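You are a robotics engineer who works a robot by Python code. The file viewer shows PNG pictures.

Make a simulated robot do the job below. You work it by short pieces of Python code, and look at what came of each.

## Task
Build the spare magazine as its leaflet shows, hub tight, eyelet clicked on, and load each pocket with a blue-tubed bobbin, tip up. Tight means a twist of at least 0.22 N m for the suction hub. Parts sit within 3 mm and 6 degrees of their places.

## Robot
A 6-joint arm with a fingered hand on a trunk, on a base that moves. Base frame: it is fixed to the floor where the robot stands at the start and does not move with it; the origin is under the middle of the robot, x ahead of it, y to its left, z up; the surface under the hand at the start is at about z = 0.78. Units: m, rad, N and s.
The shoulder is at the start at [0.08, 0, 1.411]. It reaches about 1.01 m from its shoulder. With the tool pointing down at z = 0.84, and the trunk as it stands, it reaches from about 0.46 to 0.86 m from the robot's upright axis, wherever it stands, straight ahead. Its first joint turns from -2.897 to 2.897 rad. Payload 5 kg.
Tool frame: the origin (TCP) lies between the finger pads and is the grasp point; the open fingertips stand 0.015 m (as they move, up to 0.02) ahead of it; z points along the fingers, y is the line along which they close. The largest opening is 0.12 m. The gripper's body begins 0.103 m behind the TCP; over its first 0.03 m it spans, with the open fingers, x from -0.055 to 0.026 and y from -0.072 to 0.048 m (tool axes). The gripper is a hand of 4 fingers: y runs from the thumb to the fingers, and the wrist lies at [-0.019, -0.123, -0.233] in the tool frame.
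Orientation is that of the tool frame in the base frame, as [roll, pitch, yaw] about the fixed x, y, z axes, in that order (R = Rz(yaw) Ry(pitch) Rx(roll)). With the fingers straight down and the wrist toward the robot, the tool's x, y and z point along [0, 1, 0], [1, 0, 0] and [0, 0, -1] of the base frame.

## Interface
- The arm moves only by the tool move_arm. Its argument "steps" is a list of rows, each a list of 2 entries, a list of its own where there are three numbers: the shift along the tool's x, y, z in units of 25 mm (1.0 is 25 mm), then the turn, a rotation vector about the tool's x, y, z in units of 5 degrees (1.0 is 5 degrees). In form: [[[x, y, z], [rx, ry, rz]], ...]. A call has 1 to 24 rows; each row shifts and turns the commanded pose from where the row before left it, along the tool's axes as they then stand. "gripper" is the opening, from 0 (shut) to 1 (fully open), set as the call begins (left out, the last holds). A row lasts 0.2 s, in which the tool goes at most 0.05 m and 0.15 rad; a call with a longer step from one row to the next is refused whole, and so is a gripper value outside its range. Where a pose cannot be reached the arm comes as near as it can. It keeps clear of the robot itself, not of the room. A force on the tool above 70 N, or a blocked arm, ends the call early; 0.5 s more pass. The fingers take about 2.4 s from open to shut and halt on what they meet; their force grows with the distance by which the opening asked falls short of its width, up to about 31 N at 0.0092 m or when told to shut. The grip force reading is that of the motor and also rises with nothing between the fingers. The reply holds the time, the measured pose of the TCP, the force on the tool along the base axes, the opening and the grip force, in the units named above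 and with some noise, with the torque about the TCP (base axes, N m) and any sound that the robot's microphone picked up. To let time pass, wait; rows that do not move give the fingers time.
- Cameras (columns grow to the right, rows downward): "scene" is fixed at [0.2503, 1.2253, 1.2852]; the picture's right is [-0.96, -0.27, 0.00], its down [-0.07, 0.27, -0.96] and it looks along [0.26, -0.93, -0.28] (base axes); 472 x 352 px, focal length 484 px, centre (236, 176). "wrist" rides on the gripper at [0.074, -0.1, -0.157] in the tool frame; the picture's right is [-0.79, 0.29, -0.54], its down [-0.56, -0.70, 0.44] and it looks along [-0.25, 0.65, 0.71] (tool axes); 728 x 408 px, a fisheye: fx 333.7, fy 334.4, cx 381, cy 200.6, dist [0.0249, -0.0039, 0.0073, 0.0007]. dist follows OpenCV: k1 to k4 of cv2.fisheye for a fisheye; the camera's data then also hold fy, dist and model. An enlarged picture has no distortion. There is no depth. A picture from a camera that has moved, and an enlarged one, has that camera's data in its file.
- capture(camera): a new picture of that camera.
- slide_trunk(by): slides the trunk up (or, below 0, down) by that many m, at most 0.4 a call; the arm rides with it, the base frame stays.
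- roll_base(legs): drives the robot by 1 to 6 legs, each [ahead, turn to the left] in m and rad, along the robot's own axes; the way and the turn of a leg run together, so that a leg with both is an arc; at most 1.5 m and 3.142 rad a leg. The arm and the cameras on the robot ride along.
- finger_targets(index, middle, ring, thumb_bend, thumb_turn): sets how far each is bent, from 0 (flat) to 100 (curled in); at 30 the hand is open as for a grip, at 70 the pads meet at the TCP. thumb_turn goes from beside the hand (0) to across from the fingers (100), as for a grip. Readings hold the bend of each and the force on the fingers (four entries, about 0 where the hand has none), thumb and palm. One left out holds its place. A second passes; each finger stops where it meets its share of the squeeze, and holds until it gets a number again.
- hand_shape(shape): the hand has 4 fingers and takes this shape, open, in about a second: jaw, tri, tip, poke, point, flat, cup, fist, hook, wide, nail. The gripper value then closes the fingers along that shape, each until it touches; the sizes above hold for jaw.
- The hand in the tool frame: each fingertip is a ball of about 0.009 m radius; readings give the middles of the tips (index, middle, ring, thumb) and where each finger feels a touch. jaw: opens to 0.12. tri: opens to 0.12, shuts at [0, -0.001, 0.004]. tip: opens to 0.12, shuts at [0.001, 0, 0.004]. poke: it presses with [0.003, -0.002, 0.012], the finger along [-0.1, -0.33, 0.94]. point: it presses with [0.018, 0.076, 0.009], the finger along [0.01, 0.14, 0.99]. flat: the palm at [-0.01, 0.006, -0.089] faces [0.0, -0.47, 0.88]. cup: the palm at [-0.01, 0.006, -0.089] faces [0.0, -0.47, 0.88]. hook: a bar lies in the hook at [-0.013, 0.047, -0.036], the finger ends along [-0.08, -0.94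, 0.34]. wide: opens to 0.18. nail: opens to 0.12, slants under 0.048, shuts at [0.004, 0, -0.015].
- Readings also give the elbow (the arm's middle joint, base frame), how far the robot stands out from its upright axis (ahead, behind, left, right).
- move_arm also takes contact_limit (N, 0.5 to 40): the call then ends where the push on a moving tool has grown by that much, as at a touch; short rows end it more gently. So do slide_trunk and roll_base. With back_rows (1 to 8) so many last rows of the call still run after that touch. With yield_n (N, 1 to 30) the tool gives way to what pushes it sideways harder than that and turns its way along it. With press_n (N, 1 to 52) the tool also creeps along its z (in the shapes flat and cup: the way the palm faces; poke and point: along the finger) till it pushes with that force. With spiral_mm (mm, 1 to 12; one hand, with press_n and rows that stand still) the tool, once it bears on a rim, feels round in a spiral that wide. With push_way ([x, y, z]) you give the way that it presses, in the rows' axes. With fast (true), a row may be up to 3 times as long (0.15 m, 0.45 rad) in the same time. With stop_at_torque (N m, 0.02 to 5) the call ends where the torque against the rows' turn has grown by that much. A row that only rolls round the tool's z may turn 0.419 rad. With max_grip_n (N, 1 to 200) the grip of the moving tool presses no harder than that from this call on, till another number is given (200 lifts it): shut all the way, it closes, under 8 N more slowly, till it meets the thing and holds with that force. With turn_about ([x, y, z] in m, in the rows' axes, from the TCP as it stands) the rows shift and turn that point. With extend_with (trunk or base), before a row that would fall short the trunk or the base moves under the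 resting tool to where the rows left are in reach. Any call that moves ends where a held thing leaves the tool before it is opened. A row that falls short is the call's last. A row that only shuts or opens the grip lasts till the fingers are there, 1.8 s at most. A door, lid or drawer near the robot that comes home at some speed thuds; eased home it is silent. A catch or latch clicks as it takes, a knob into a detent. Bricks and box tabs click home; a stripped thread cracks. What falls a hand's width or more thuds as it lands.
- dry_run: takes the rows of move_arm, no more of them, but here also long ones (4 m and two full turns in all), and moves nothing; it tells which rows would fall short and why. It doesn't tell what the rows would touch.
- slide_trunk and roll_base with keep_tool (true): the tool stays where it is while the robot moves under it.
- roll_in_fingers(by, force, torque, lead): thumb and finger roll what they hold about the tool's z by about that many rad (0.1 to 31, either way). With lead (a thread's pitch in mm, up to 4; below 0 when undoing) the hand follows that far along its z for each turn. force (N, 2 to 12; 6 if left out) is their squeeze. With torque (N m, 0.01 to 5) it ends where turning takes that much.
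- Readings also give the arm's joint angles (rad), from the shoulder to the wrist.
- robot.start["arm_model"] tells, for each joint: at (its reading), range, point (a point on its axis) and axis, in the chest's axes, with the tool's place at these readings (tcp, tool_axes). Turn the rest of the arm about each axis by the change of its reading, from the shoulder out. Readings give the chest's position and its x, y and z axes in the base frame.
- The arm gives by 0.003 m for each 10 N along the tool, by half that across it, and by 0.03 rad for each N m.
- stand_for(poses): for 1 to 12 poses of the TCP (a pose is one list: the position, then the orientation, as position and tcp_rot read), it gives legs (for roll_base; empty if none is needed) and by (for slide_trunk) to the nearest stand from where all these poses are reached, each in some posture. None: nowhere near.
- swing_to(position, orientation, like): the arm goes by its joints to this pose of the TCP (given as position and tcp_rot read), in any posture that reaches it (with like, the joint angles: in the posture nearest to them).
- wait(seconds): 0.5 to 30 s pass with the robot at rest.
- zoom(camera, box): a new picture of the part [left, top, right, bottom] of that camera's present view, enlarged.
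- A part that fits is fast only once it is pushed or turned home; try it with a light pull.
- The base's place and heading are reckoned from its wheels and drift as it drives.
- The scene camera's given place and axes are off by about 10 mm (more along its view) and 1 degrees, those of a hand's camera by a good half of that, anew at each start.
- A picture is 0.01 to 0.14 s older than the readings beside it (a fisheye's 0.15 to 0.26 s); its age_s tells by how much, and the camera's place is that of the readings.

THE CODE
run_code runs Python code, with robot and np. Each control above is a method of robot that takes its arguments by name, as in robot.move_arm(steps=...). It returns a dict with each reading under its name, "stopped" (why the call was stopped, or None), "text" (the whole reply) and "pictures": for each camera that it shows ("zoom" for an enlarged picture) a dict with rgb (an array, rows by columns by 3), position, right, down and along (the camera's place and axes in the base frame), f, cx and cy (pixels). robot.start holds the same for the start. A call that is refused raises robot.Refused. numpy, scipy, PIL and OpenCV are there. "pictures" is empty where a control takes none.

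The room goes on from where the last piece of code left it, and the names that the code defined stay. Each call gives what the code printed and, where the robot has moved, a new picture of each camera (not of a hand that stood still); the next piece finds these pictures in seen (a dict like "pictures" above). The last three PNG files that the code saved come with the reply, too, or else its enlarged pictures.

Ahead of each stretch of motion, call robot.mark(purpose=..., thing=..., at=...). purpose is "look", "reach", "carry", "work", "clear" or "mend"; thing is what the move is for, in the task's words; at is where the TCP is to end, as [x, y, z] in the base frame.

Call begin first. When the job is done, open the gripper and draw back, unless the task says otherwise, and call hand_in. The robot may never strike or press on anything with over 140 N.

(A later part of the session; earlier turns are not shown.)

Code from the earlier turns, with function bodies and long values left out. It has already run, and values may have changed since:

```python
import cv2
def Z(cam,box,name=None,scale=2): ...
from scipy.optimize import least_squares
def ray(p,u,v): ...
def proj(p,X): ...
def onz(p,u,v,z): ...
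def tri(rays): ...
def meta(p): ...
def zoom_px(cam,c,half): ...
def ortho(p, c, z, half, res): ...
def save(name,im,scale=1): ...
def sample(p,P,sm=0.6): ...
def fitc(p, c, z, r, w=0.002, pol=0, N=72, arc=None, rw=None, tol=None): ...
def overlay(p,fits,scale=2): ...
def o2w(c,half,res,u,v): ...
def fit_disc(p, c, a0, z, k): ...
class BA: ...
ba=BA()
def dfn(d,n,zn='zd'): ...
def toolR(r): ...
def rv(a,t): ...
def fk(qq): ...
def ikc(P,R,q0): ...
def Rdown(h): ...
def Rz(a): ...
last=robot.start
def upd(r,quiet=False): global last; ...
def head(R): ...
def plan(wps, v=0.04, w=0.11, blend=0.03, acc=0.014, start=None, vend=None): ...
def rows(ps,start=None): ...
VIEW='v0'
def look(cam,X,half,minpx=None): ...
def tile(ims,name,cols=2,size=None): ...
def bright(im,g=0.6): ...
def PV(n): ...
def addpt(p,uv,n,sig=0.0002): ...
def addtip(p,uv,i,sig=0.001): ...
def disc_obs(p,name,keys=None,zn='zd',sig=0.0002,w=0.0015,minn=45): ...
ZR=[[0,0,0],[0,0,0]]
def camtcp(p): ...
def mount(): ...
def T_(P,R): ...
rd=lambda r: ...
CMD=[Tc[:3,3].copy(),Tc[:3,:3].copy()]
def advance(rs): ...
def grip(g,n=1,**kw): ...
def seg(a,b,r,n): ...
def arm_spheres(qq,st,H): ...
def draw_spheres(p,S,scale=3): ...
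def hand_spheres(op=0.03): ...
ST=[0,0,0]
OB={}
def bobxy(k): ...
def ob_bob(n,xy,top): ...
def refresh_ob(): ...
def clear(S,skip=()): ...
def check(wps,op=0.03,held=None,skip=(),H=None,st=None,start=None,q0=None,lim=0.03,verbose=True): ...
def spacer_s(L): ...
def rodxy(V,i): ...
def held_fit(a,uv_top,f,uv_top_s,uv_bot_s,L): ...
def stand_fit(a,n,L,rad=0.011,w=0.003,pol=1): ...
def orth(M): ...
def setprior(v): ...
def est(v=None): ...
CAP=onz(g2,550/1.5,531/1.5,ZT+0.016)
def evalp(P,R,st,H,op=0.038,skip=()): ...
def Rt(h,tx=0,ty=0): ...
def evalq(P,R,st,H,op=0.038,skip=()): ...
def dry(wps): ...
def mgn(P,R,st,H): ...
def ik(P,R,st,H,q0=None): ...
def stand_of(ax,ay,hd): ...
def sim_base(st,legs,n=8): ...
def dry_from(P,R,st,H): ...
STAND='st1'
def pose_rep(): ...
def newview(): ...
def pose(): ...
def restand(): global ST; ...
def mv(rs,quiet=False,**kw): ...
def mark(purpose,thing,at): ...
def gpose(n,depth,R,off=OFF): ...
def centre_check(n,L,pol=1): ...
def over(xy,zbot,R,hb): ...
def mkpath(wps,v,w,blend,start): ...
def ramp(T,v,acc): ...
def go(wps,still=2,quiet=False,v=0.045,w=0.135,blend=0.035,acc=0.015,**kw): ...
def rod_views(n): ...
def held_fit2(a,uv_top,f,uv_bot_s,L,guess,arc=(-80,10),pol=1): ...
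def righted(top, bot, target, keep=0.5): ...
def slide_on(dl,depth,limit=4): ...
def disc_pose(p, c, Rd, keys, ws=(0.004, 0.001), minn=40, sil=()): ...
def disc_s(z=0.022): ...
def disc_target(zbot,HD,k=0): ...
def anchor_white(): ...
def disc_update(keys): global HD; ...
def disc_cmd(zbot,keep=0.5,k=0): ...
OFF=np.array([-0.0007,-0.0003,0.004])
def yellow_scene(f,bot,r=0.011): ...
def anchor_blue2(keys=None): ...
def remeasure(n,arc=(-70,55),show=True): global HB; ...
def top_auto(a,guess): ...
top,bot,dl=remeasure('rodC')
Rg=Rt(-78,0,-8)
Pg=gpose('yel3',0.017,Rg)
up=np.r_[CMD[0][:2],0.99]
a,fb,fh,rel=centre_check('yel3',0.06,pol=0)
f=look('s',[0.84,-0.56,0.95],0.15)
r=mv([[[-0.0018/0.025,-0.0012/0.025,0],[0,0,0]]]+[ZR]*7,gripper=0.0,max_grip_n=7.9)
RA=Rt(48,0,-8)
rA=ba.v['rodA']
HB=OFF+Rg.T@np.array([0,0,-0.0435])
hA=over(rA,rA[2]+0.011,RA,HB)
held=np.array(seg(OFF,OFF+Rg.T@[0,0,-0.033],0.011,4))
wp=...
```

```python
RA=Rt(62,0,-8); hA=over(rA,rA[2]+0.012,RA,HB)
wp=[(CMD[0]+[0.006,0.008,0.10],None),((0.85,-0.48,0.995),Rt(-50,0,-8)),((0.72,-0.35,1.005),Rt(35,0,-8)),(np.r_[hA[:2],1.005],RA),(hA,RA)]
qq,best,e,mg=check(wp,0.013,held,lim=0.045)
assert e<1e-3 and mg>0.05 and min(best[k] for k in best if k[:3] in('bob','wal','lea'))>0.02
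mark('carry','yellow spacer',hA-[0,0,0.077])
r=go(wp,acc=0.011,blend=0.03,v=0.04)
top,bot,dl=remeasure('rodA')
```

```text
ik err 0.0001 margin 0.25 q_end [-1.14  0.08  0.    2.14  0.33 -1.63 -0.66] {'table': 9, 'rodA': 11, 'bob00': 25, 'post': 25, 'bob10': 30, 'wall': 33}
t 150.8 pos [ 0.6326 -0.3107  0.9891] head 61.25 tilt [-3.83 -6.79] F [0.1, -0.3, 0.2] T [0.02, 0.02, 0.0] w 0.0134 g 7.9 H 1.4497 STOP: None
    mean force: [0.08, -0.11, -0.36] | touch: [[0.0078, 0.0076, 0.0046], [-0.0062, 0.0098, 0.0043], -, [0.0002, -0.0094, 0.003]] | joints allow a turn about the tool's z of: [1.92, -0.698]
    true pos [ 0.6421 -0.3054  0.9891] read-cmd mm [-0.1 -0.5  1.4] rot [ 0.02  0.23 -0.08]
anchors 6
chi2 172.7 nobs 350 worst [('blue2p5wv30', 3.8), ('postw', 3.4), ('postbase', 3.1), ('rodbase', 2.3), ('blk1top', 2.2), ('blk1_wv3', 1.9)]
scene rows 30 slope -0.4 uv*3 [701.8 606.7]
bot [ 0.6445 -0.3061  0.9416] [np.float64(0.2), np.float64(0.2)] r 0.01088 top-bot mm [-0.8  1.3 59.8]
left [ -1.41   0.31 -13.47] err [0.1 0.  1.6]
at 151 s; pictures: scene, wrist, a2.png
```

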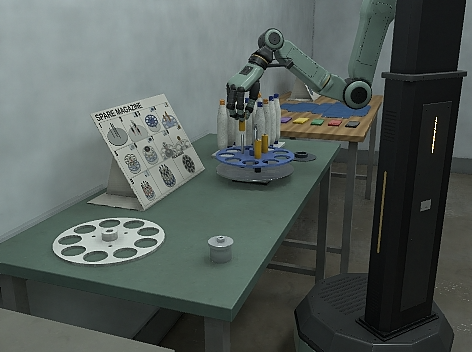

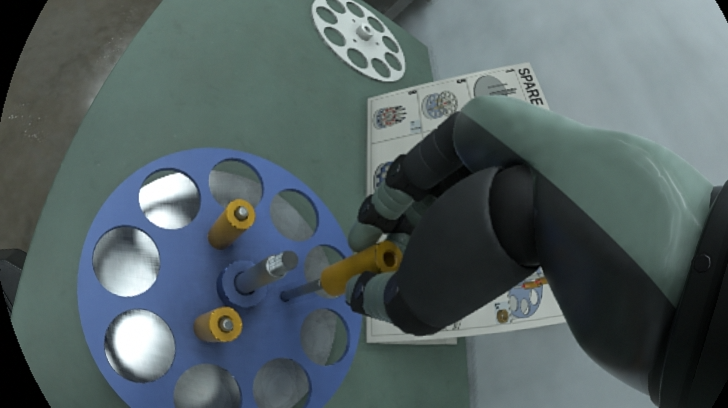

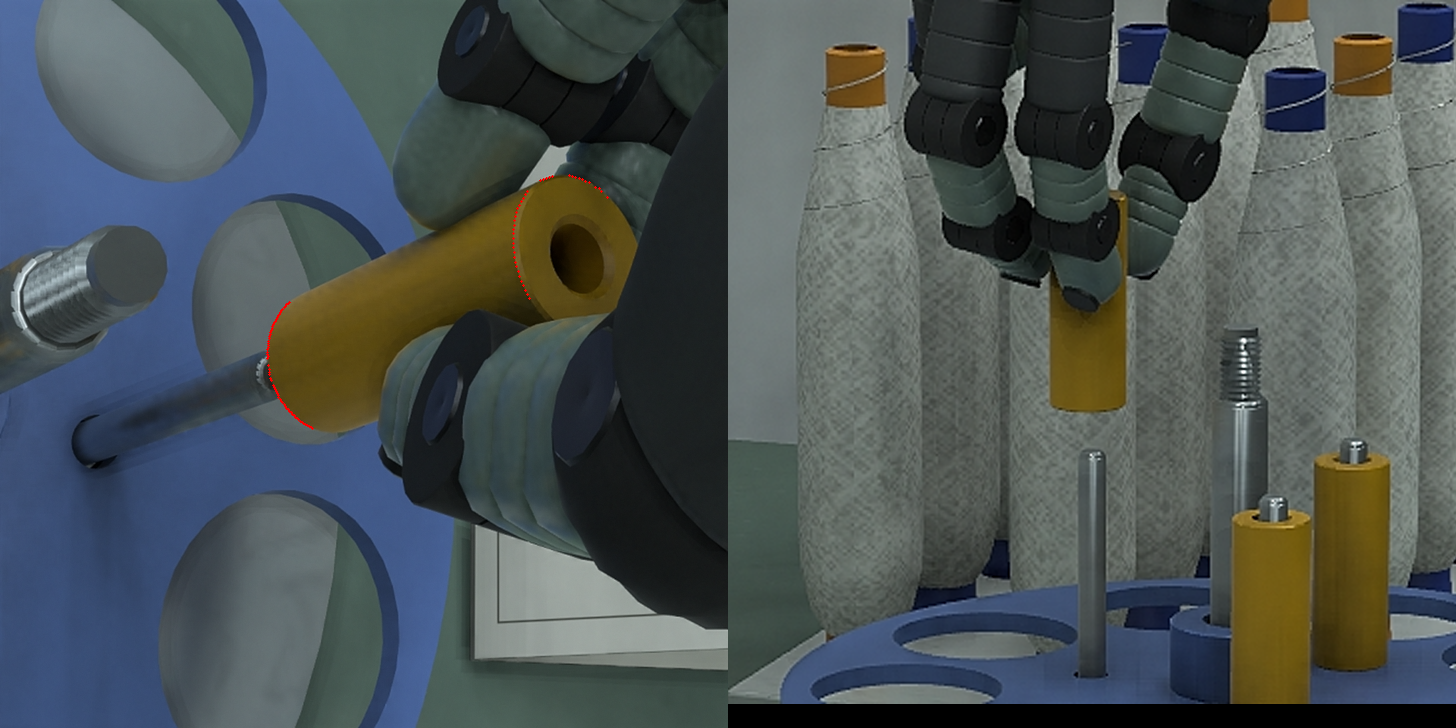

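```python
Pn,Rn,HB=righted(top,bot,ba.v['rodA']+[0,0,0.0035],keep=0.6)
r=go([(Pn,Rn)],v=0.005,w=0.025,acc=0.0025)
top,bot,dl=remeasure('rodA')
if np.linalg.norm(dl[:2])<0.0014:
    r=slide_on(dl*[0.6,0.6,1],0.062)
    if not r['stopped']:
        mark('clear','yellow spacer',np.r_[CMD[0][:2],1.0]); grip(0.27,1)
f=look('s',[0.6,-0.3,0.89],0.09); save('a3.png',f['rgb'],2)
```

```text
tilt deg 1.45 shift [-0.8 -0.7 -9.3] err [0.1 0.  1.6]
t 152.1 pos [ 0.6327 -0.3099  0.9799] head 61.36 tilt [-2.7  -6.56] F [-0.1, -0.6, -1.3] T [-0.03, 0.0, 0.0] w 0.0134 g 8.2 H 1.4497 STOP: None
    mean force: [0.51, -0.09, -0.88] | touch: [[0.0071, 0.0083, 0.0048], [-0.0067, 0.0092, 0.0037], -, [0.0001, -0.0102, 0.0029]] | joints allow a turn about the tool's z of: [1.92, -0.698]
    true pos [ 0.6422 -0.3046  0.9799] read-cmd mm [0.8 1.  1.5] rot [-0.12 -0.25  0.03]
anchors 5
chi2 177.3 nobs 355 worst [('blue2p5wv30', 3.7), ('postw', 3.4), ('postbase', 3.1), ('rodbase', 2.3), ('blk1top', 2.2), ('blk1_wv3', 1.9)]
scene rows 30 slope -0.26 uv*3 [703.7 654.9]
bot [ 0.6439 -0.3052  0.9325] [np.float64(0.1), np.float64(0.1)] r 0.01088 top-bot mm [-0.5 -0.  59.8]
left [-0.77 -0.52 -4.35] err [0.7 0.9 1.3]
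t 155.5 pos [ 0.6334 -0.3106  0.9133] head 61.35 tilt [-2.65 -6.45] F [-0.2, 1.0, -0.7] T [0.01, 0.0, 0.0] w 0.0133 g 7.7 H 1.4497 STOP: None
    touch: [[0.007, 0.0089, 0.0044], [-0.0058, 0.0106, 0.004], -, [0.0009, -0.0098, 0.0029]] | joints allow a turn about the tool's z of: [2.094, -1.047]
    true pos [ 0.643  -0.3053  0.9133] read-cmd mm [2.  0.6 1.3] rot [-0.06 -0.15  0.03]
[[0.0128, 0.0128, 0.0044], [-0.0115, 0.015, 0.0044], [-0.0333, -0.0048, -0.0779], [-0.0001, -0.0184, 0.0029]]
t 157.1 pos [ 0.6336 -0.3106  0.9137] head 61.36 tilt [-2.7  -6.56] F [0.5, 0.2, -0.7] T [-0.02, -0.05, -0.01] w 0.0316 g 0.0 H 1.4497 STOP: None
    mean force: [-0.06, 0.07, -0.09] | joints allow a turn about the tool's z of: [2.094, -1.047]
    true pos [ 0.6432 -0.3053  0.9137] read-cmd mm [2.2 0.6 1.7] rot [-0.12 -0.25  0.03]
at 157 s; pictures: scene, wrist, a2.png, a3.png
```

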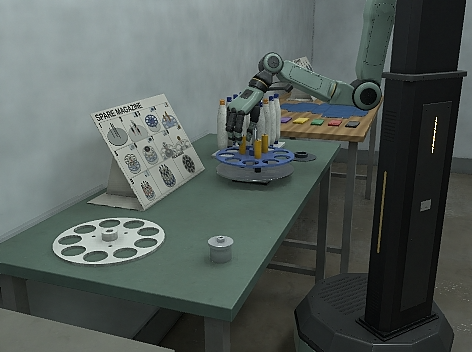

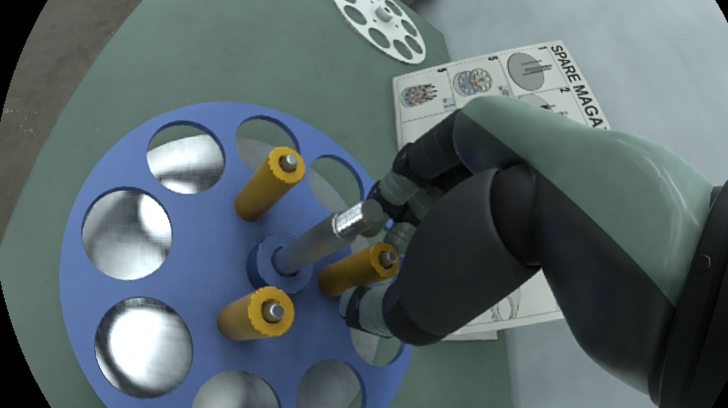

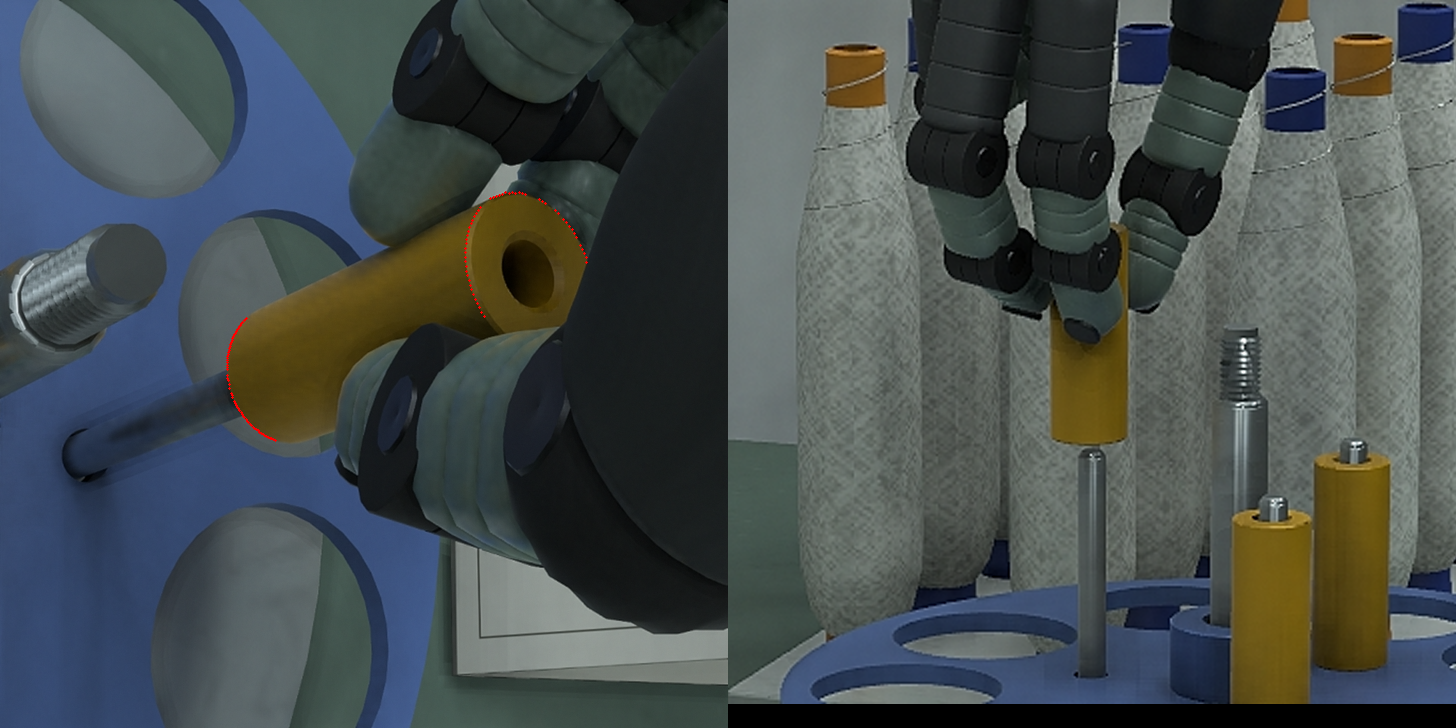

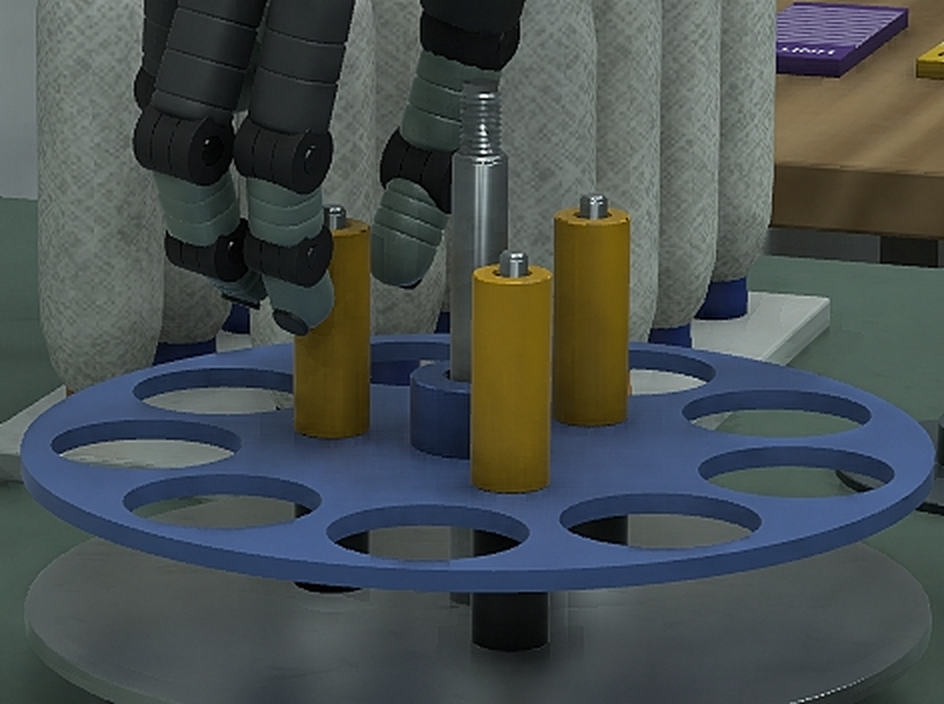

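```python
OB['yA']=[(*ba.v['rodA'][:2],0.86,0.923,0.011)]; V=ba.v; restand()
for ax,ay in[(0.17,-0.08),(0.20,-0.10),(0.21,-0.06),(0.18,-0.03),(0.22,-0.02)]:
    st=stand_of(ax,ay,-42); H=1.45
    rng=[h for h in range(-160,130,5) if mgn(np.r_[V['mag'][:2],0.995],Rdown(h),st,H)>0.03]
    print(ax,ay,'white',[round(mgn(np.r_[V['white'][:2],0.806],Rdown(h),st,H),2) for h in(10,20,30)],'mag',[round(mgn(np.r_[V['mag'][:2],1.025],Rdown(h),st,H),2) for h in(-30,0,15,25)],'cap',round(mgn(np.r_[CAP[:2],0.8],Rdown(-50),st,H),2),'hub',round(mgn(np.r_[V['hub_top'][:2],0.81],Rdown(30),st,H),2),'roll range',min(rng),max(rng))
def solve_legs(st,target,t1):
    def end(x): return np.array(sim_base(st,[[x[0],t1],[x[1],0],[x[2],target[2]-st[2]-t1]],20)[-1][:2])
    s=least_squares(lambda x:np.r_[(end(x)-target[:2])*100,x[0]-x[2]],[-0.1,-0.2,-0.1]); x=s.x
    return [[float(x[0]),t1],[float(x[1]),0.],[float(x[2]),float(target[2]-st[2]-t1)]],s.fun
stQ=stand_of(0.19,-0.05,-42)
for t1 in(-0.7,-0.8,-0.9): print(solve_legs(ST,np.array(stQ),t1))
```

```text
stand [ 0.1739 -0.4758 -0.7848]
0.17 -0.08 white [np.float64(0.48), np.float64(0.5), np.float64(0.46)] mag [np.float64(0.32), np.float64(0.24), np.float64(0.16), np.float64(0.1)] cap 0.58 hub 0.59 roll range -95 40
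0.2 -0.1 white [np.float64(0.66), np.float64(0.68), np.float64(0.67)] mag [np.float64(0.25), np.float64(0.22), np.float64(0.13), np.float64(0.07)] cap 0.5 hub 0.58 roll range -90 35
0.21 -0.06 white [np.float64(0.88), np.float64(0.89), np.float64(0.87)] mag [np.float64(0.29), np.float64(0.2), np.float64(0.11), np.float64(0.04)] cap 0.59 hub 0.49 roll range -95 35
0.18 -0.03 white [np.float64(0.79), np.float64(0.79), np.float64(0.76)] mag [np.float64(0.33), np.float64(0.23), np.float64(0.15), np.float64(0.08)] cap 0.71 hub 0.49 roll range -100 40
0.22 -0.02 white [np.float64(0.99), np.float64(0.99), np.float64(1.0)] mag [np.float64(0.3), np.float64(0.19), np.float64(0.09), np.float64(0.03)] cap 0.69 hub 0.4 roll range -100 30
([[-0.0029140843613714037, -0.7], [-0.47592658994285586, 0.0], [-0.0029140843613714037, 0.7517237673471214]], array([-0.,  0.,  0.]))
([[-0.06418618842405947, -0.8], [-0.3643837594211169, 0.0], [-0.06418618842405947, 0.8517237673471215]], array([-0., -0.,  0.]))
([[-0.11328134088693644, -0.9], [-0.27570946131411467, 0.0], [-0.11328134088693644, 0.9517237673471215]], array([-0.,  0.,  0.]))
at 157 s; pictures: none, as the robot has not moved
```

```python
stQ=stand_of(0.165,-0.04,-42); legs,_=solve_legs(ST,np.array(stQ),-0.8); print(legs)
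park=np.array([0.665,-0.29,1.005]); Rp=Rdown(15); H=last['chest position'][2]
wp=[(np.r_[CMD[0][:2]+[0.002,0],0.995],None),(park,Rp)]
qq,_,_,_=check(wp,0.032)
out=[]
for st in sim_base(ST,legs,5):
    qq,e,mg,_=ik(park,Rp,st,H,qq); s=hand_spheres(0.035); s[:,:3]=s[:,:3]@Rp.T+park; c=clear(np.vstack([s,arm_spheres(qq,st,H)])); n=min(c,key=c.get)
    out.append((qq[0],st)); print(np.round(st,2),round(e,4),round(mg,2),qq[:2].round(2),n,round(c[n],3))
def dry_from(P,R,st,H):
    Q=Rz(st[2]-ST[2]); Pr=Q.T@(np.array(P)-np.r_[st[:2],0])+np.r_[ST[:2],last['chest position'][2]-H]; Rr=Q.T@R
    return dry([(Pr,Rr)])['text'].split('\n')[0][:200]
print(dry_from(park,Rp,min(out,key=lambda x:x[0])[1],H))
```

```text
[[-0.09641735156382315, -0.8], [-0.3166548800405941, 0.0], [-0.09641735156382315, 0.8517237673471215]]
ik err 0.0001 margin 0.37 q_end [-1.32  0.12  0.    2.14 -0.17 -1.64  0.21] {'yA': 4, 'rodA': 11, 'post': 19, 'yC': 29}
[ 0.16 -0.46 -0.94] 0.0 0.39 [-1.44  0.16] post 0.037
[ 0.15 -0.44 -1.1 ] 0.0 0.4 [-1.55  0.19] post 0.037
[ 0.14 -0.43 -1.26] 0.0 0.42 [-1.67  0.21] post 0.037
[ 0.14 -0.41 -1.42] 0.0 0.43 [-1.78  0.23] post 0.037
[ 0.14 -0.39 -1.58] 0.0 0.44 [-1.88  0.25] post 0.037
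[ 0.14 -0.33 -1.58] 0.0 0.42 [-1.74  0.22] post 0.037
[ 0.14 -0.26 -1.58] 0.0 0.4 [-1.59  0.2 ] post 0.037
[ 0.14 -0.2  -1.58] 0.0 0.38 [-1.44  0.21] post 0.037
[ 0.14 -0.14 -1.58] 0.0 0.36 [-1.29  0.24] post 0.037
[ 0.14 -0.07 -1.58] 0.0 0.34 [-1.15  0.29] post 0.037
[ 0.14 -0.05 -1.41] 0.0 0.32 [-0.93  0.28] post 0.037
[ 0.14 -0.03 -1.24] 0.0 0.31 [-0.71  0.29] post 0.037
[ 0.13 -0.02 -1.07] 0.0 0.3 [-0.49  0.31] post 0.037
[ 0.12 -0.   -0.9 ] 0.0 0.3 [-0.28  0.34] post 0.037
[ 0.11  0.01 -0.73] 0.0 0.3 [-0.07  0.37] post 0.037
every row is in reach
at 157 s; pictures: scene, wrist
```

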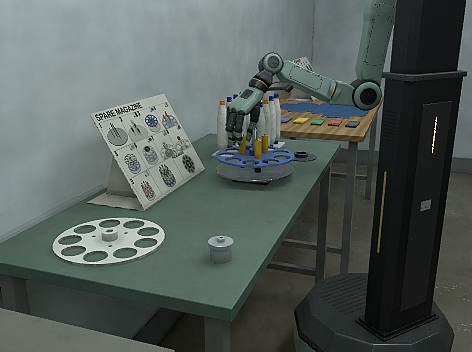

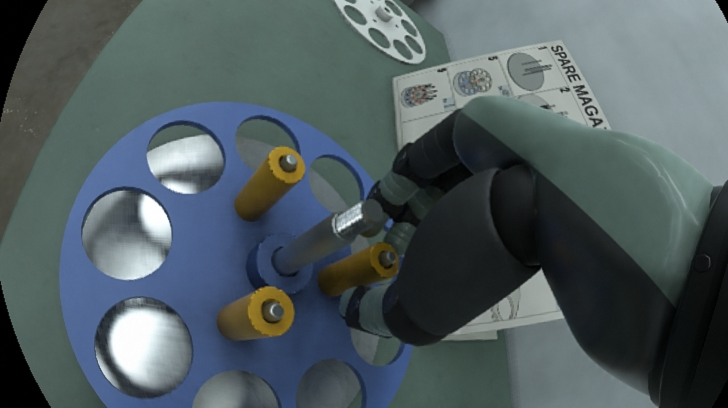

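```python
park=np.array([0.668,-0.285,1.012])
mark('clear','yellow spacer',park)
r=go([(np.r_[CMD[0][:2]+[0.001,0],1.0],None),(park,Rp)],still=0,v=0.035,blend=0.02)
mark('reach','white disc',np.r_[V['white'][:2],0.806])
r=upd(robot.roll_base(legs=legs,keep_tool=True)); print(r['robot x, y, heading'],r['joint angles'])
old=ba.v[STAND].copy(); STAND='st2'; ba.var(STAND,old,[0.03,0.03,0.05])
newview()
b=look('w',[0.6,-0.3,0.9],0.13); save('a1.png',b['rgb'],2)
for n in('rodA','rodB','rodC','post','lfc'): print(n,(proj(b,ba.v[n])*2).round())
```

```text
t 159.6 pos [ 0.6592 -0.2894  1.0132] head 14.45 tilt [-0.14 -0.13] F [0.0, 0.2, 1.1] T [0.01, 0.03, 0.0] w 0.032 g 0.0 H 1.4497 STOP: None
    joints allow a turn about the tool's z of: [0.873, -1.396]
    true pos [ 0.6685 -0.2838  1.0132] read-cmd mm [0.5 1.2 1.2] rot [-0.14 -0.13  0.12]
t 180.4 pos [ 0.6654 -0.3023  1.0133] head 14.62 tilt [ 0.33 -0.13] F [0.0, 0.9, 0.6] T [0.0, 0.0, -0.01] w 0.032 g 0.0 H 1.4501 STOP: None
[0.0975, 0.0128, -0.74] [-0.059, 0.4, 0.0, 1.758, 0.515, -1.714, -0.738]
rodA [1102.  644.]
rodB [711. 758.]
rodC [ 979. 1072.]
post [999. 803.]
lfc [1278.  482.]
at 180 s; pictures: scene, wrist, a1.png
```

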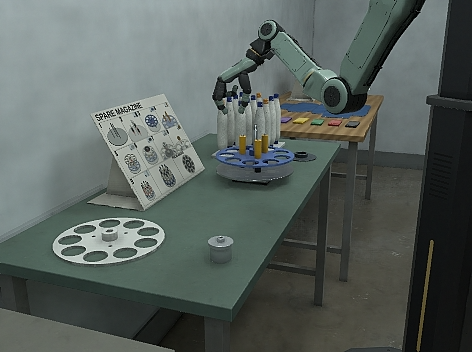

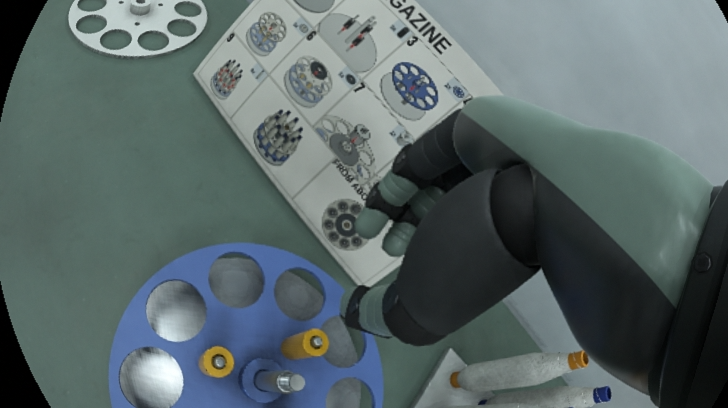

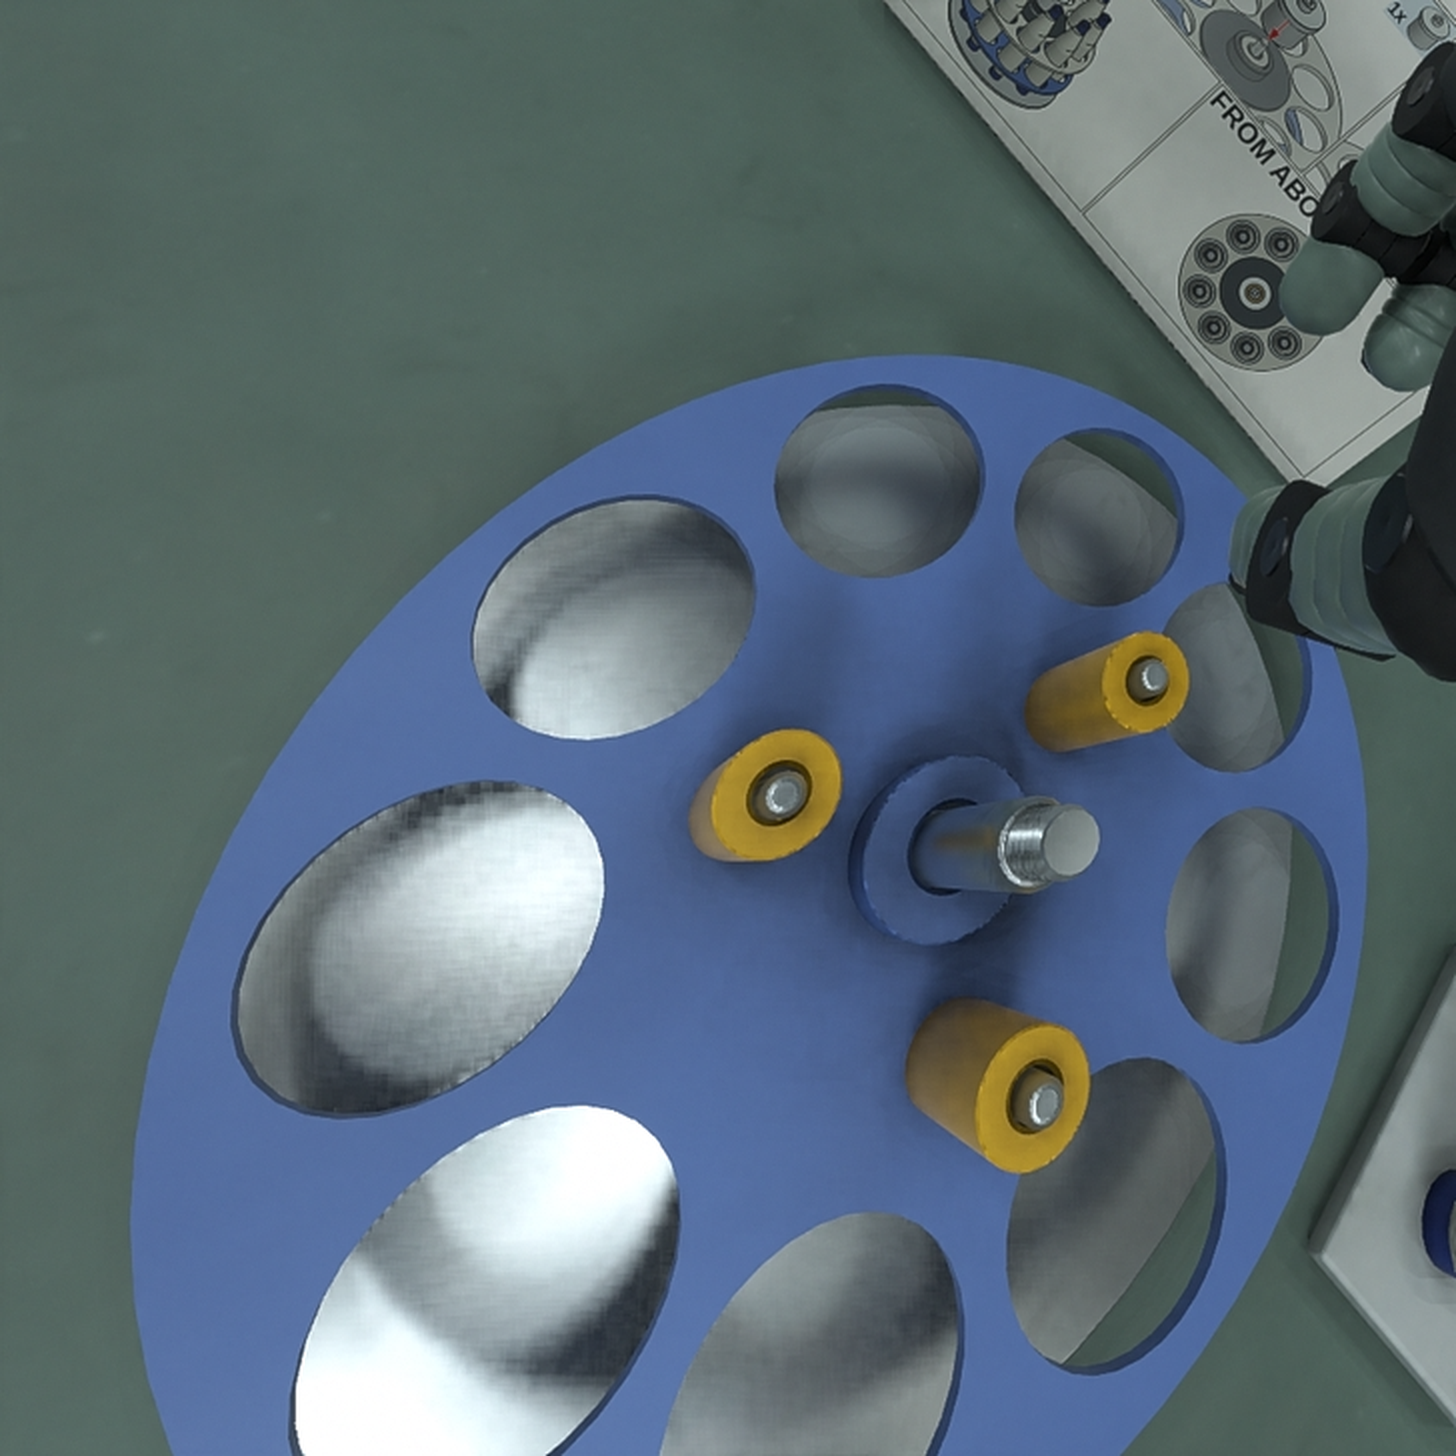

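```python
for n,uv in dict(rodA=(1153,677),rodB=(784,795),rodC=(1044,1104),post=(1072,841)).items(): addpt(b,np.array(uv)/2,n,0.0002)
ba.solve(3); print(anchor_blue2()); ba.solve(2); print(anchor_white()); ba.solve(2); ba.show(STAND,VIEW,'white','blue2'); restand(); CMD[0],CMD[1]=est()
Rg=Rdown(20); OFFD=np.array([-0.0003,0.0007,0]); Pg=np.r_[ba.v['white'][:2],0.8052]-Rg@OFFD
wp=[((0.74,0.08,0.99),Rg),(Pg+[-0.005,-0.01,0.09],Rg),(Pg+[0,0,0.04],Rg),(Pg,Rg)]
qq,best,e,mg=check(wp,0.055,lim=0.05)
assert e<1e-3 and mg>0.1
r=go(wp,gripper=0.46,acc=0.011)
newview(); print(r['fingertips'])
d=look('w',np.r_[ba.v['white'][:2],0.787],0.13); fs=disc_obs(d,'white',keys=['p1','p2','p3','p4','p5','p6','h1'],w=0.003,minn=50); print(len(fs)); ba.solve(2)
P,R=est(); print('boss in tool',(R.T@(np.r_[ba.v['white'][:2],ba.v['zd'][0]+0.02]-P)*1000).round(1),'err',((P-CMD[0])*1000).round(1))
f=look('s',Pg,0.06)
tile([overlay(d,fs,1),cv2.resize(f['rgb'],None,fx=1.54,fy=1.54,interpolation=cv2.INTER_CUBIC)],'a1.png')
```

```text
chi2 179.9 nobs 359 worst [('blue2p5wv30', 3.7), ('postw', 3.4), ('postbase', 3.1), ('rodbase', 2.3), ('blk1top', 2.2), ('blk1_wv3', 1.9)]
4
chi2 188.9 nobs 363 worst [('blue2p2wv32', 4.6), ('blue2p5wv30', 3.7), ('postw', 3.4), ('postbase', 3.1), ('rodbase', 2.3), ('blk1top', 2.2)]
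12
chi2 192.1 nobs 375 worst [('blue2p2wv32', 4.9), ('blue2p5wv30', 3.7), ('postw', 3.4), ('postbase', 3.1), ('rodbase', 2.3), ('blk1top', 2.2)]
st2 [0.0011 0.0097 0.0162] +- [0.0006 0.0008 0.0011]
v32 [ 0.0003  0.0005  0.0005 -0.0004 -0.0012  0.0002] +- [0.0004 0.0004 0.0003 0.0005 0.0006 0.001 ]
white [ 0.8255  0.2649 -0.0044] +- [0.0004 0.0004 0.0007]
blue2 [ 0.5995 -0.3022 -0.0869] +- [0.0003 0.0003 0.0009]
stand [ 0.1043  0.0233 -0.7209]
ik err 0.0000 margin 0.29 q_end [-1.12  0.64  0.    0.72 -0.05 -0.71  0.08] {'table': 8, 'post': 45}
t 184.7 pos [0.8261 0.2438 0.8046] head 19.15 tilt [0.17 0.22] F [-0.1, 0.4, 0.0] T [-0.02, -0.02, 0.02] w 0.0532 g 0.1 H 1.4501 STOP: None
    mean force: [0.64, 0.27, -0.76] | joints allow a turn about the tool's z of: [0.698, -0.524]
    true pos [0.8231 0.2669 0.8046] read-cmd mm [-1.6  1.9 -0.6] rot [0.16 0.22 0.08]
[[0.0114, 0.0361, 0.0052], [-0.0113, 0.0365, 0.0054], [-0.0332, -0.0077, -0.0653], [-0.0003, -0.0368, 0.0041]]
7
chi2 206.3 nobs 382 worst [('blue2p2wv32', 5.0), ('blue2p5wv30', 3.7), ('postw', 3.4), ('postbase', 3.1), ('rodbase', 2.3), ('whitep5wv33', 2.2)]
boss in tool [-0.6  2.9 -1.7] err [-1.9 -0.1 -0.5]
at 185 s; pictures: scene, wrist, a1.png
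```

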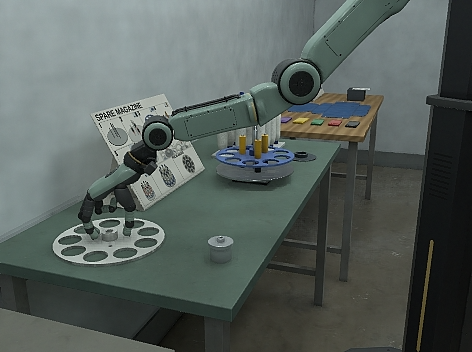

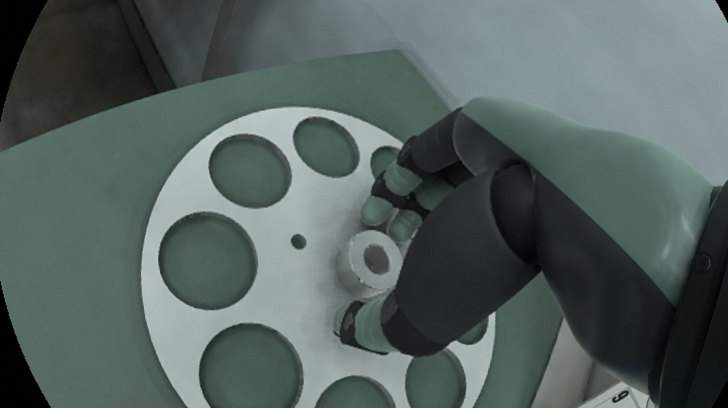

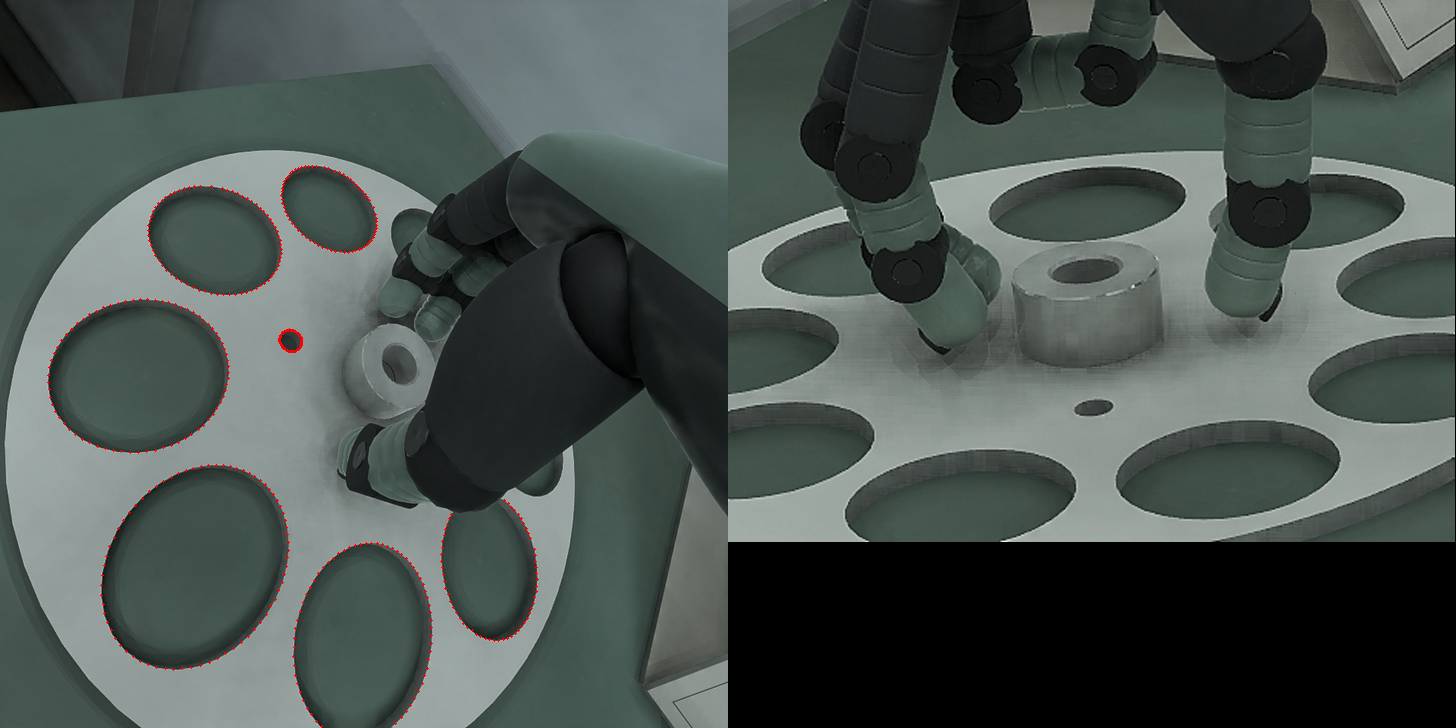

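```python
import inspect
mark('reach','white disc',CMD[0]+CMD[1]@np.array([0,0.002,0]))
r=mv([[[0,0.002/0.025,0],[0,0,0]]]+[ZR]*6,gripper=0.0,max_grip_n=16)
print(r['text'])
newview()
cw=np.r_[ba.v['white'][:2],ba.v['zd'][0]]
d=look('w',cw,0.13)
c,Rd,fs=disc_pose(d,cw,Rz(ba.v['white'][2]),['p1','p2','p3','p4','p5','p6','h1'])
P,R=est(); HD=(R.T@(c-P),R.T@Rd); print('HD',HD[0]*1000,'est-cmd',(P-CMD[0])*1000)
```

```text
t 186.6 pos [0.8294 0.2439 0.8048] head 19.15 tilt [0.17 0.22] F [-0.3, -1.1, -0.6] T [-0.01, 0.02, -0.02] w 0.0289 g 15.9 H 1.4501 STOP: None
    mean force: [-0.17, -0.11, -0.05] | touch: [[0.0088, 0.0183, 0.0049], [-0.0081, 0.018, 0.0041], -, [0.0009, -0.0162, 0.0025]] | joints allow a turn about the tool's z of: [0.698, -0.524]
    true pos [0.826  0.2662 0.8048] read-cmd mm [-0.6  0.5 -0.4] rot [0.16 0.22 0.09]
time_s: 186.6
position: [0.8294, 0.2439, 0.8048]
tcp_rot: [-3.139, -0.004, 1.905]
contact_force: [-0.3, -1.1, -0.6]
mean force: [-0.17, -0.11, -0.05]
wrist_torque: [-0.01, 0.02, -0.02]
gripper_width: 0.0289
grasp_force: 15.9
shape: tri
bend: [61.0, 61.0, 100.0, 60.0, 100.0]
finger forces: [7.2, 5.9, 0.1, 0.0, 14.2, 0.0]
fingertips: [[0.0106, 0.0228, 0.0047], [-0.012, 0.0222, 0.0034], [-0.0333, -0.0071, -0.0729], [-0.0002, -0.0236, 0.0035]]
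touch: [[0.0088, 0.0183, 0.0049], [-0.0081, 0.018, 0.0041], -, [0.0009, -0.0162, 0.0025]]
joint angles: [-1.122, 0.656, 0.0, 0.693, -0.044, -0.705, 0.077]
elbow: [0.4213, 0.0645, 1.1542]
joints allow a turn about the tool's z of: [0.698, -0.524]
trunk travel left (down, up): [-0.73, 0.11]
robot x, y, heading: [0.0975, 0.0128, -0.742]
stands out: [0.452, 0.296, 0.721, 0.338]
chest position: [0.1036, 0.0122, 1.4501]
chest axes: [[0.7401, -0.6725, -0.0001], [0.6725, 0.7401, -0.0002], [0.0002, 0.0001, 1.0]]
disc centre [0.8277 0.266  0.7865] rot deg [-0.03  0.05 -0.31] n 7 rms 0.065
HD [-0.0994  1.185  18.6054] est-cmd [ 0.0452  0.0095 -0.0458]
at 187 s; pictures: scene, wrist, 301_zoom.png
```

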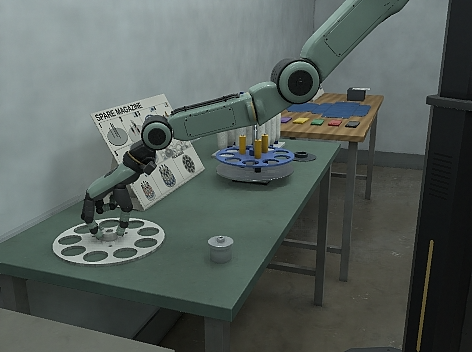

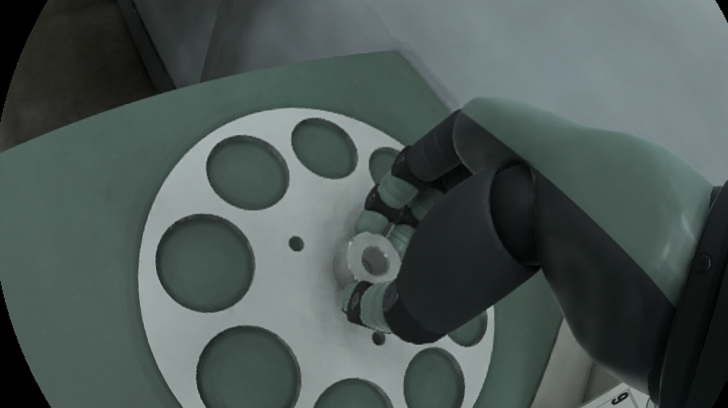

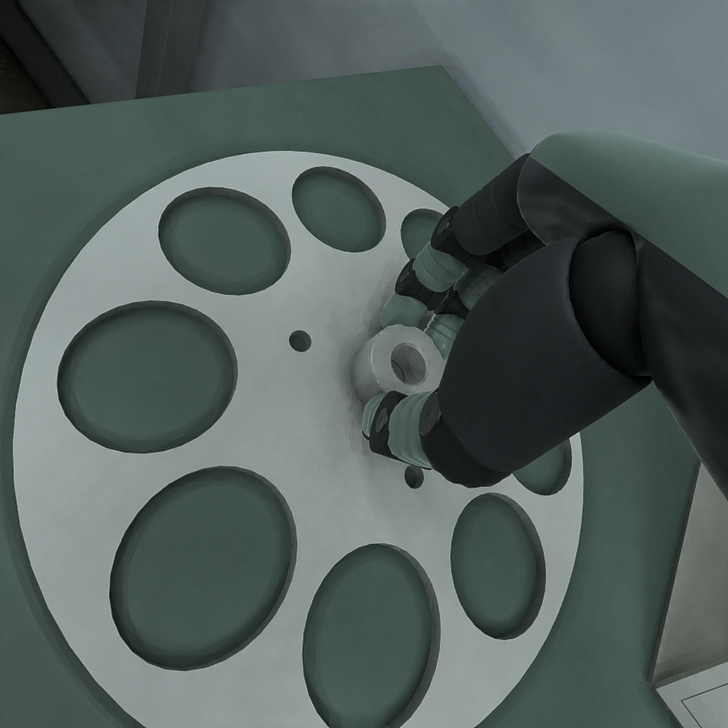

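```python
post_z=ba.v['post'][2] if 'post' in ba.v else None
print(post_z, ba.v.get('post'))
Pt,Rt1=disc_target(0.9665+0.010,HD); print(Pt,head(Rt1))
P0=CMD[0].copy()
wps=[(P0+[-0.005,0,0.04],None),(np.array([0.76,0.2,0.92]),None),(np.array([0.63,-0.1,1.025]),Rt1),(Pt+[0,0.0,0.022],Rt1),(Pt,Rt1)]
OBs=dict(OB)
q,b,e,m=check(wps,op=0.03,held=disc_s(),lim=0.06)
```

```text
0.9664701675575054 [ 0.5993 -0.3021  0.9665]
[ 0.5981 -0.3024  1.0011] 15.451739597943
ik err 0.0001 margin 0.17 q_end [ 0.07  0.3   0.    1.88  0.57 -1.79 -0.82] {'table': 4, 'post': 23, 'rodA': 47, 'rodC': 47, 'rodB': 48, 'yA': 51, 'yC': 51, 'yB': 52, 'leaflet': 54}
at 187 s; pictures: none, as the robot has not moved
```

```python
mark('carry','white disc',Pt+[0,0,0.006])
wps=[(P0+[-0.003,0,0.04],None),(np.array([0.76,0.2,0.92]),None),(np.array([0.63,-0.1,1.025]),Rt1),(Pt+[0,0.0,0.022],Rt1),(Pt+[0,0,0.006],Rt1)]
r=go(wps,v=0.04)
newview()
d,fs,c,Rd=disc_update(['p1','p2','p3','p4','p5','p6','h1']); print(HD[0]*1000)
```

```text
t 191.4 pos [ 0.5904 -0.3219  1.0064] head 14.57 tilt [0.13 0.19] F [0.3, 0.2, -2.7] T [-0.03, -0.01, -0.02] w 0.0273 g 15.9 H 1.4501 STOP: None
    mean force: [0.12, -0.08, -3.28] | touch: [[0.0088, 0.0181, 0.0041], [-0.0083, 0.0194, 0.0123], -, [0.0004, -0.0169, 0.0038]] | joints allow a turn about the tool's z of: [2.094, -0.524]
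    true pos [ 0.5964 -0.3035  1.0064] read-cmd mm [-1.8 -1.1 -0.7] rot [-0.09  0.03  0.05]
disc centre [ 0.5975 -0.3029  0.9866] rot deg [ 1.74  3.28 -5.38] n 7 rms 0.081
off mm [-1.75 -0.79] yaw off -0.54 err [-1.4 -1.5 -1. ]
[ 0.6428  1.0226 19.5378]
at 191 s; pictures: scene, wrist, 305_zoom.png
```

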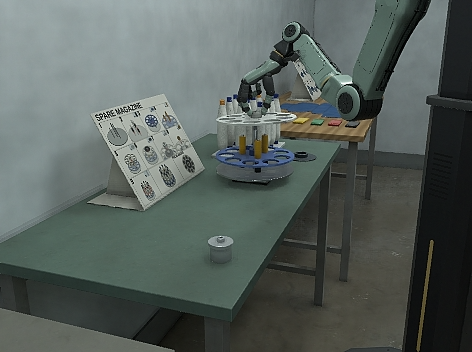

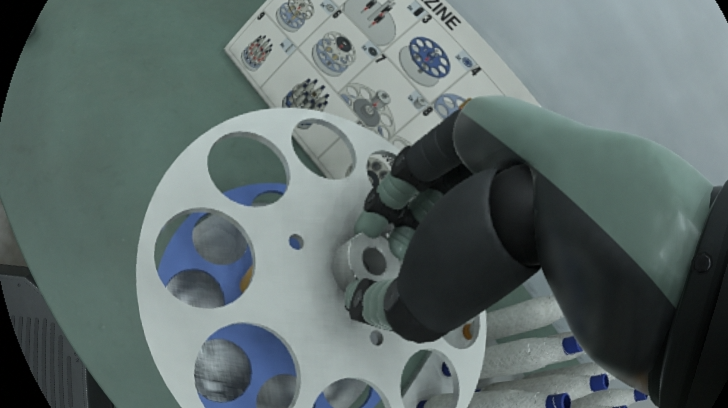

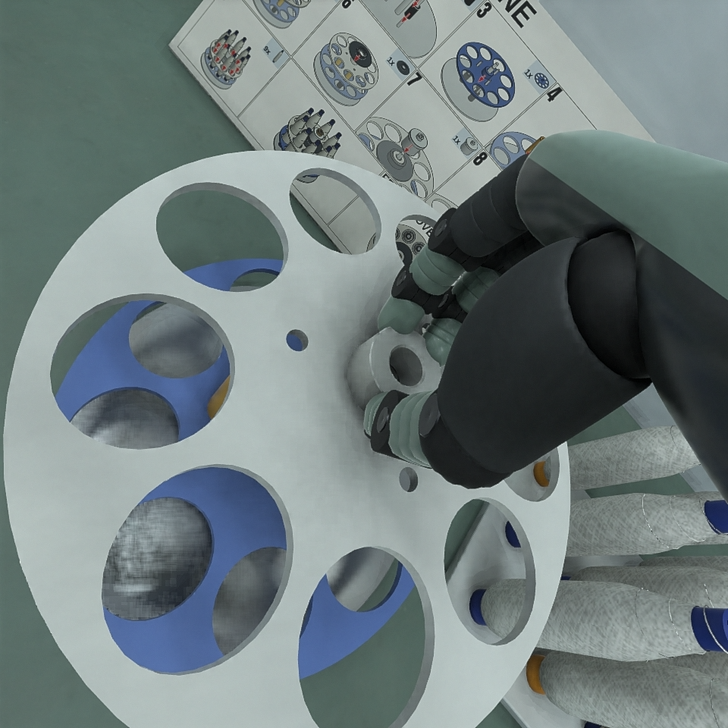

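```python
Pc,Rc=disc_cmd(0.9695,keep=0.5); print(Pc-CMD[0])
r=go([(Pc,Rc)],v=0.01,w=0.03)
newview()
d,fs,c,Rd=disc_update(['p1','p2','p3','p4','p5','p6','h1']); print(HD[0]*1000)
```

```text
[-0.      0.0007 -0.0116]
t 192.6 pos [ 0.5917 -0.3214  0.9941] head 15.02 tilt [-1.74 -3.05] F [-0.9, 0.5, -2.5] T [0.0, 0.0, -0.01] w 0.0268 g 16.1 H 1.4501 STOP: None
    mean force: [-0.24, -0.05, -2.93] | touch: [[0.0107, 0.0176, 0.0044], [-0.0062, 0.0191, 0.0125], -, [0.0001, -0.0173, 0.0023]] | joints allow a turn about the tool's z of: [2.094, -0.524]
    true pos [ 0.5977 -0.303   0.9941] read-cmd mm [-0.5 -1.3 -1.4] rot [-0.03 -0.03 -0.09]
disc centre [ 0.5998 -0.3027  0.9754] rot deg [ 0.1   0.04 -4.99] n 7 rms 0.078
off mm [ 0.53 -0.62] yaw off -0.15 err [-0.1 -1.4 -0.6]
[ 0.6833  0.9996 19.5652]
at 193 s; pictures: scene, wrist, 309_zoom.png
```

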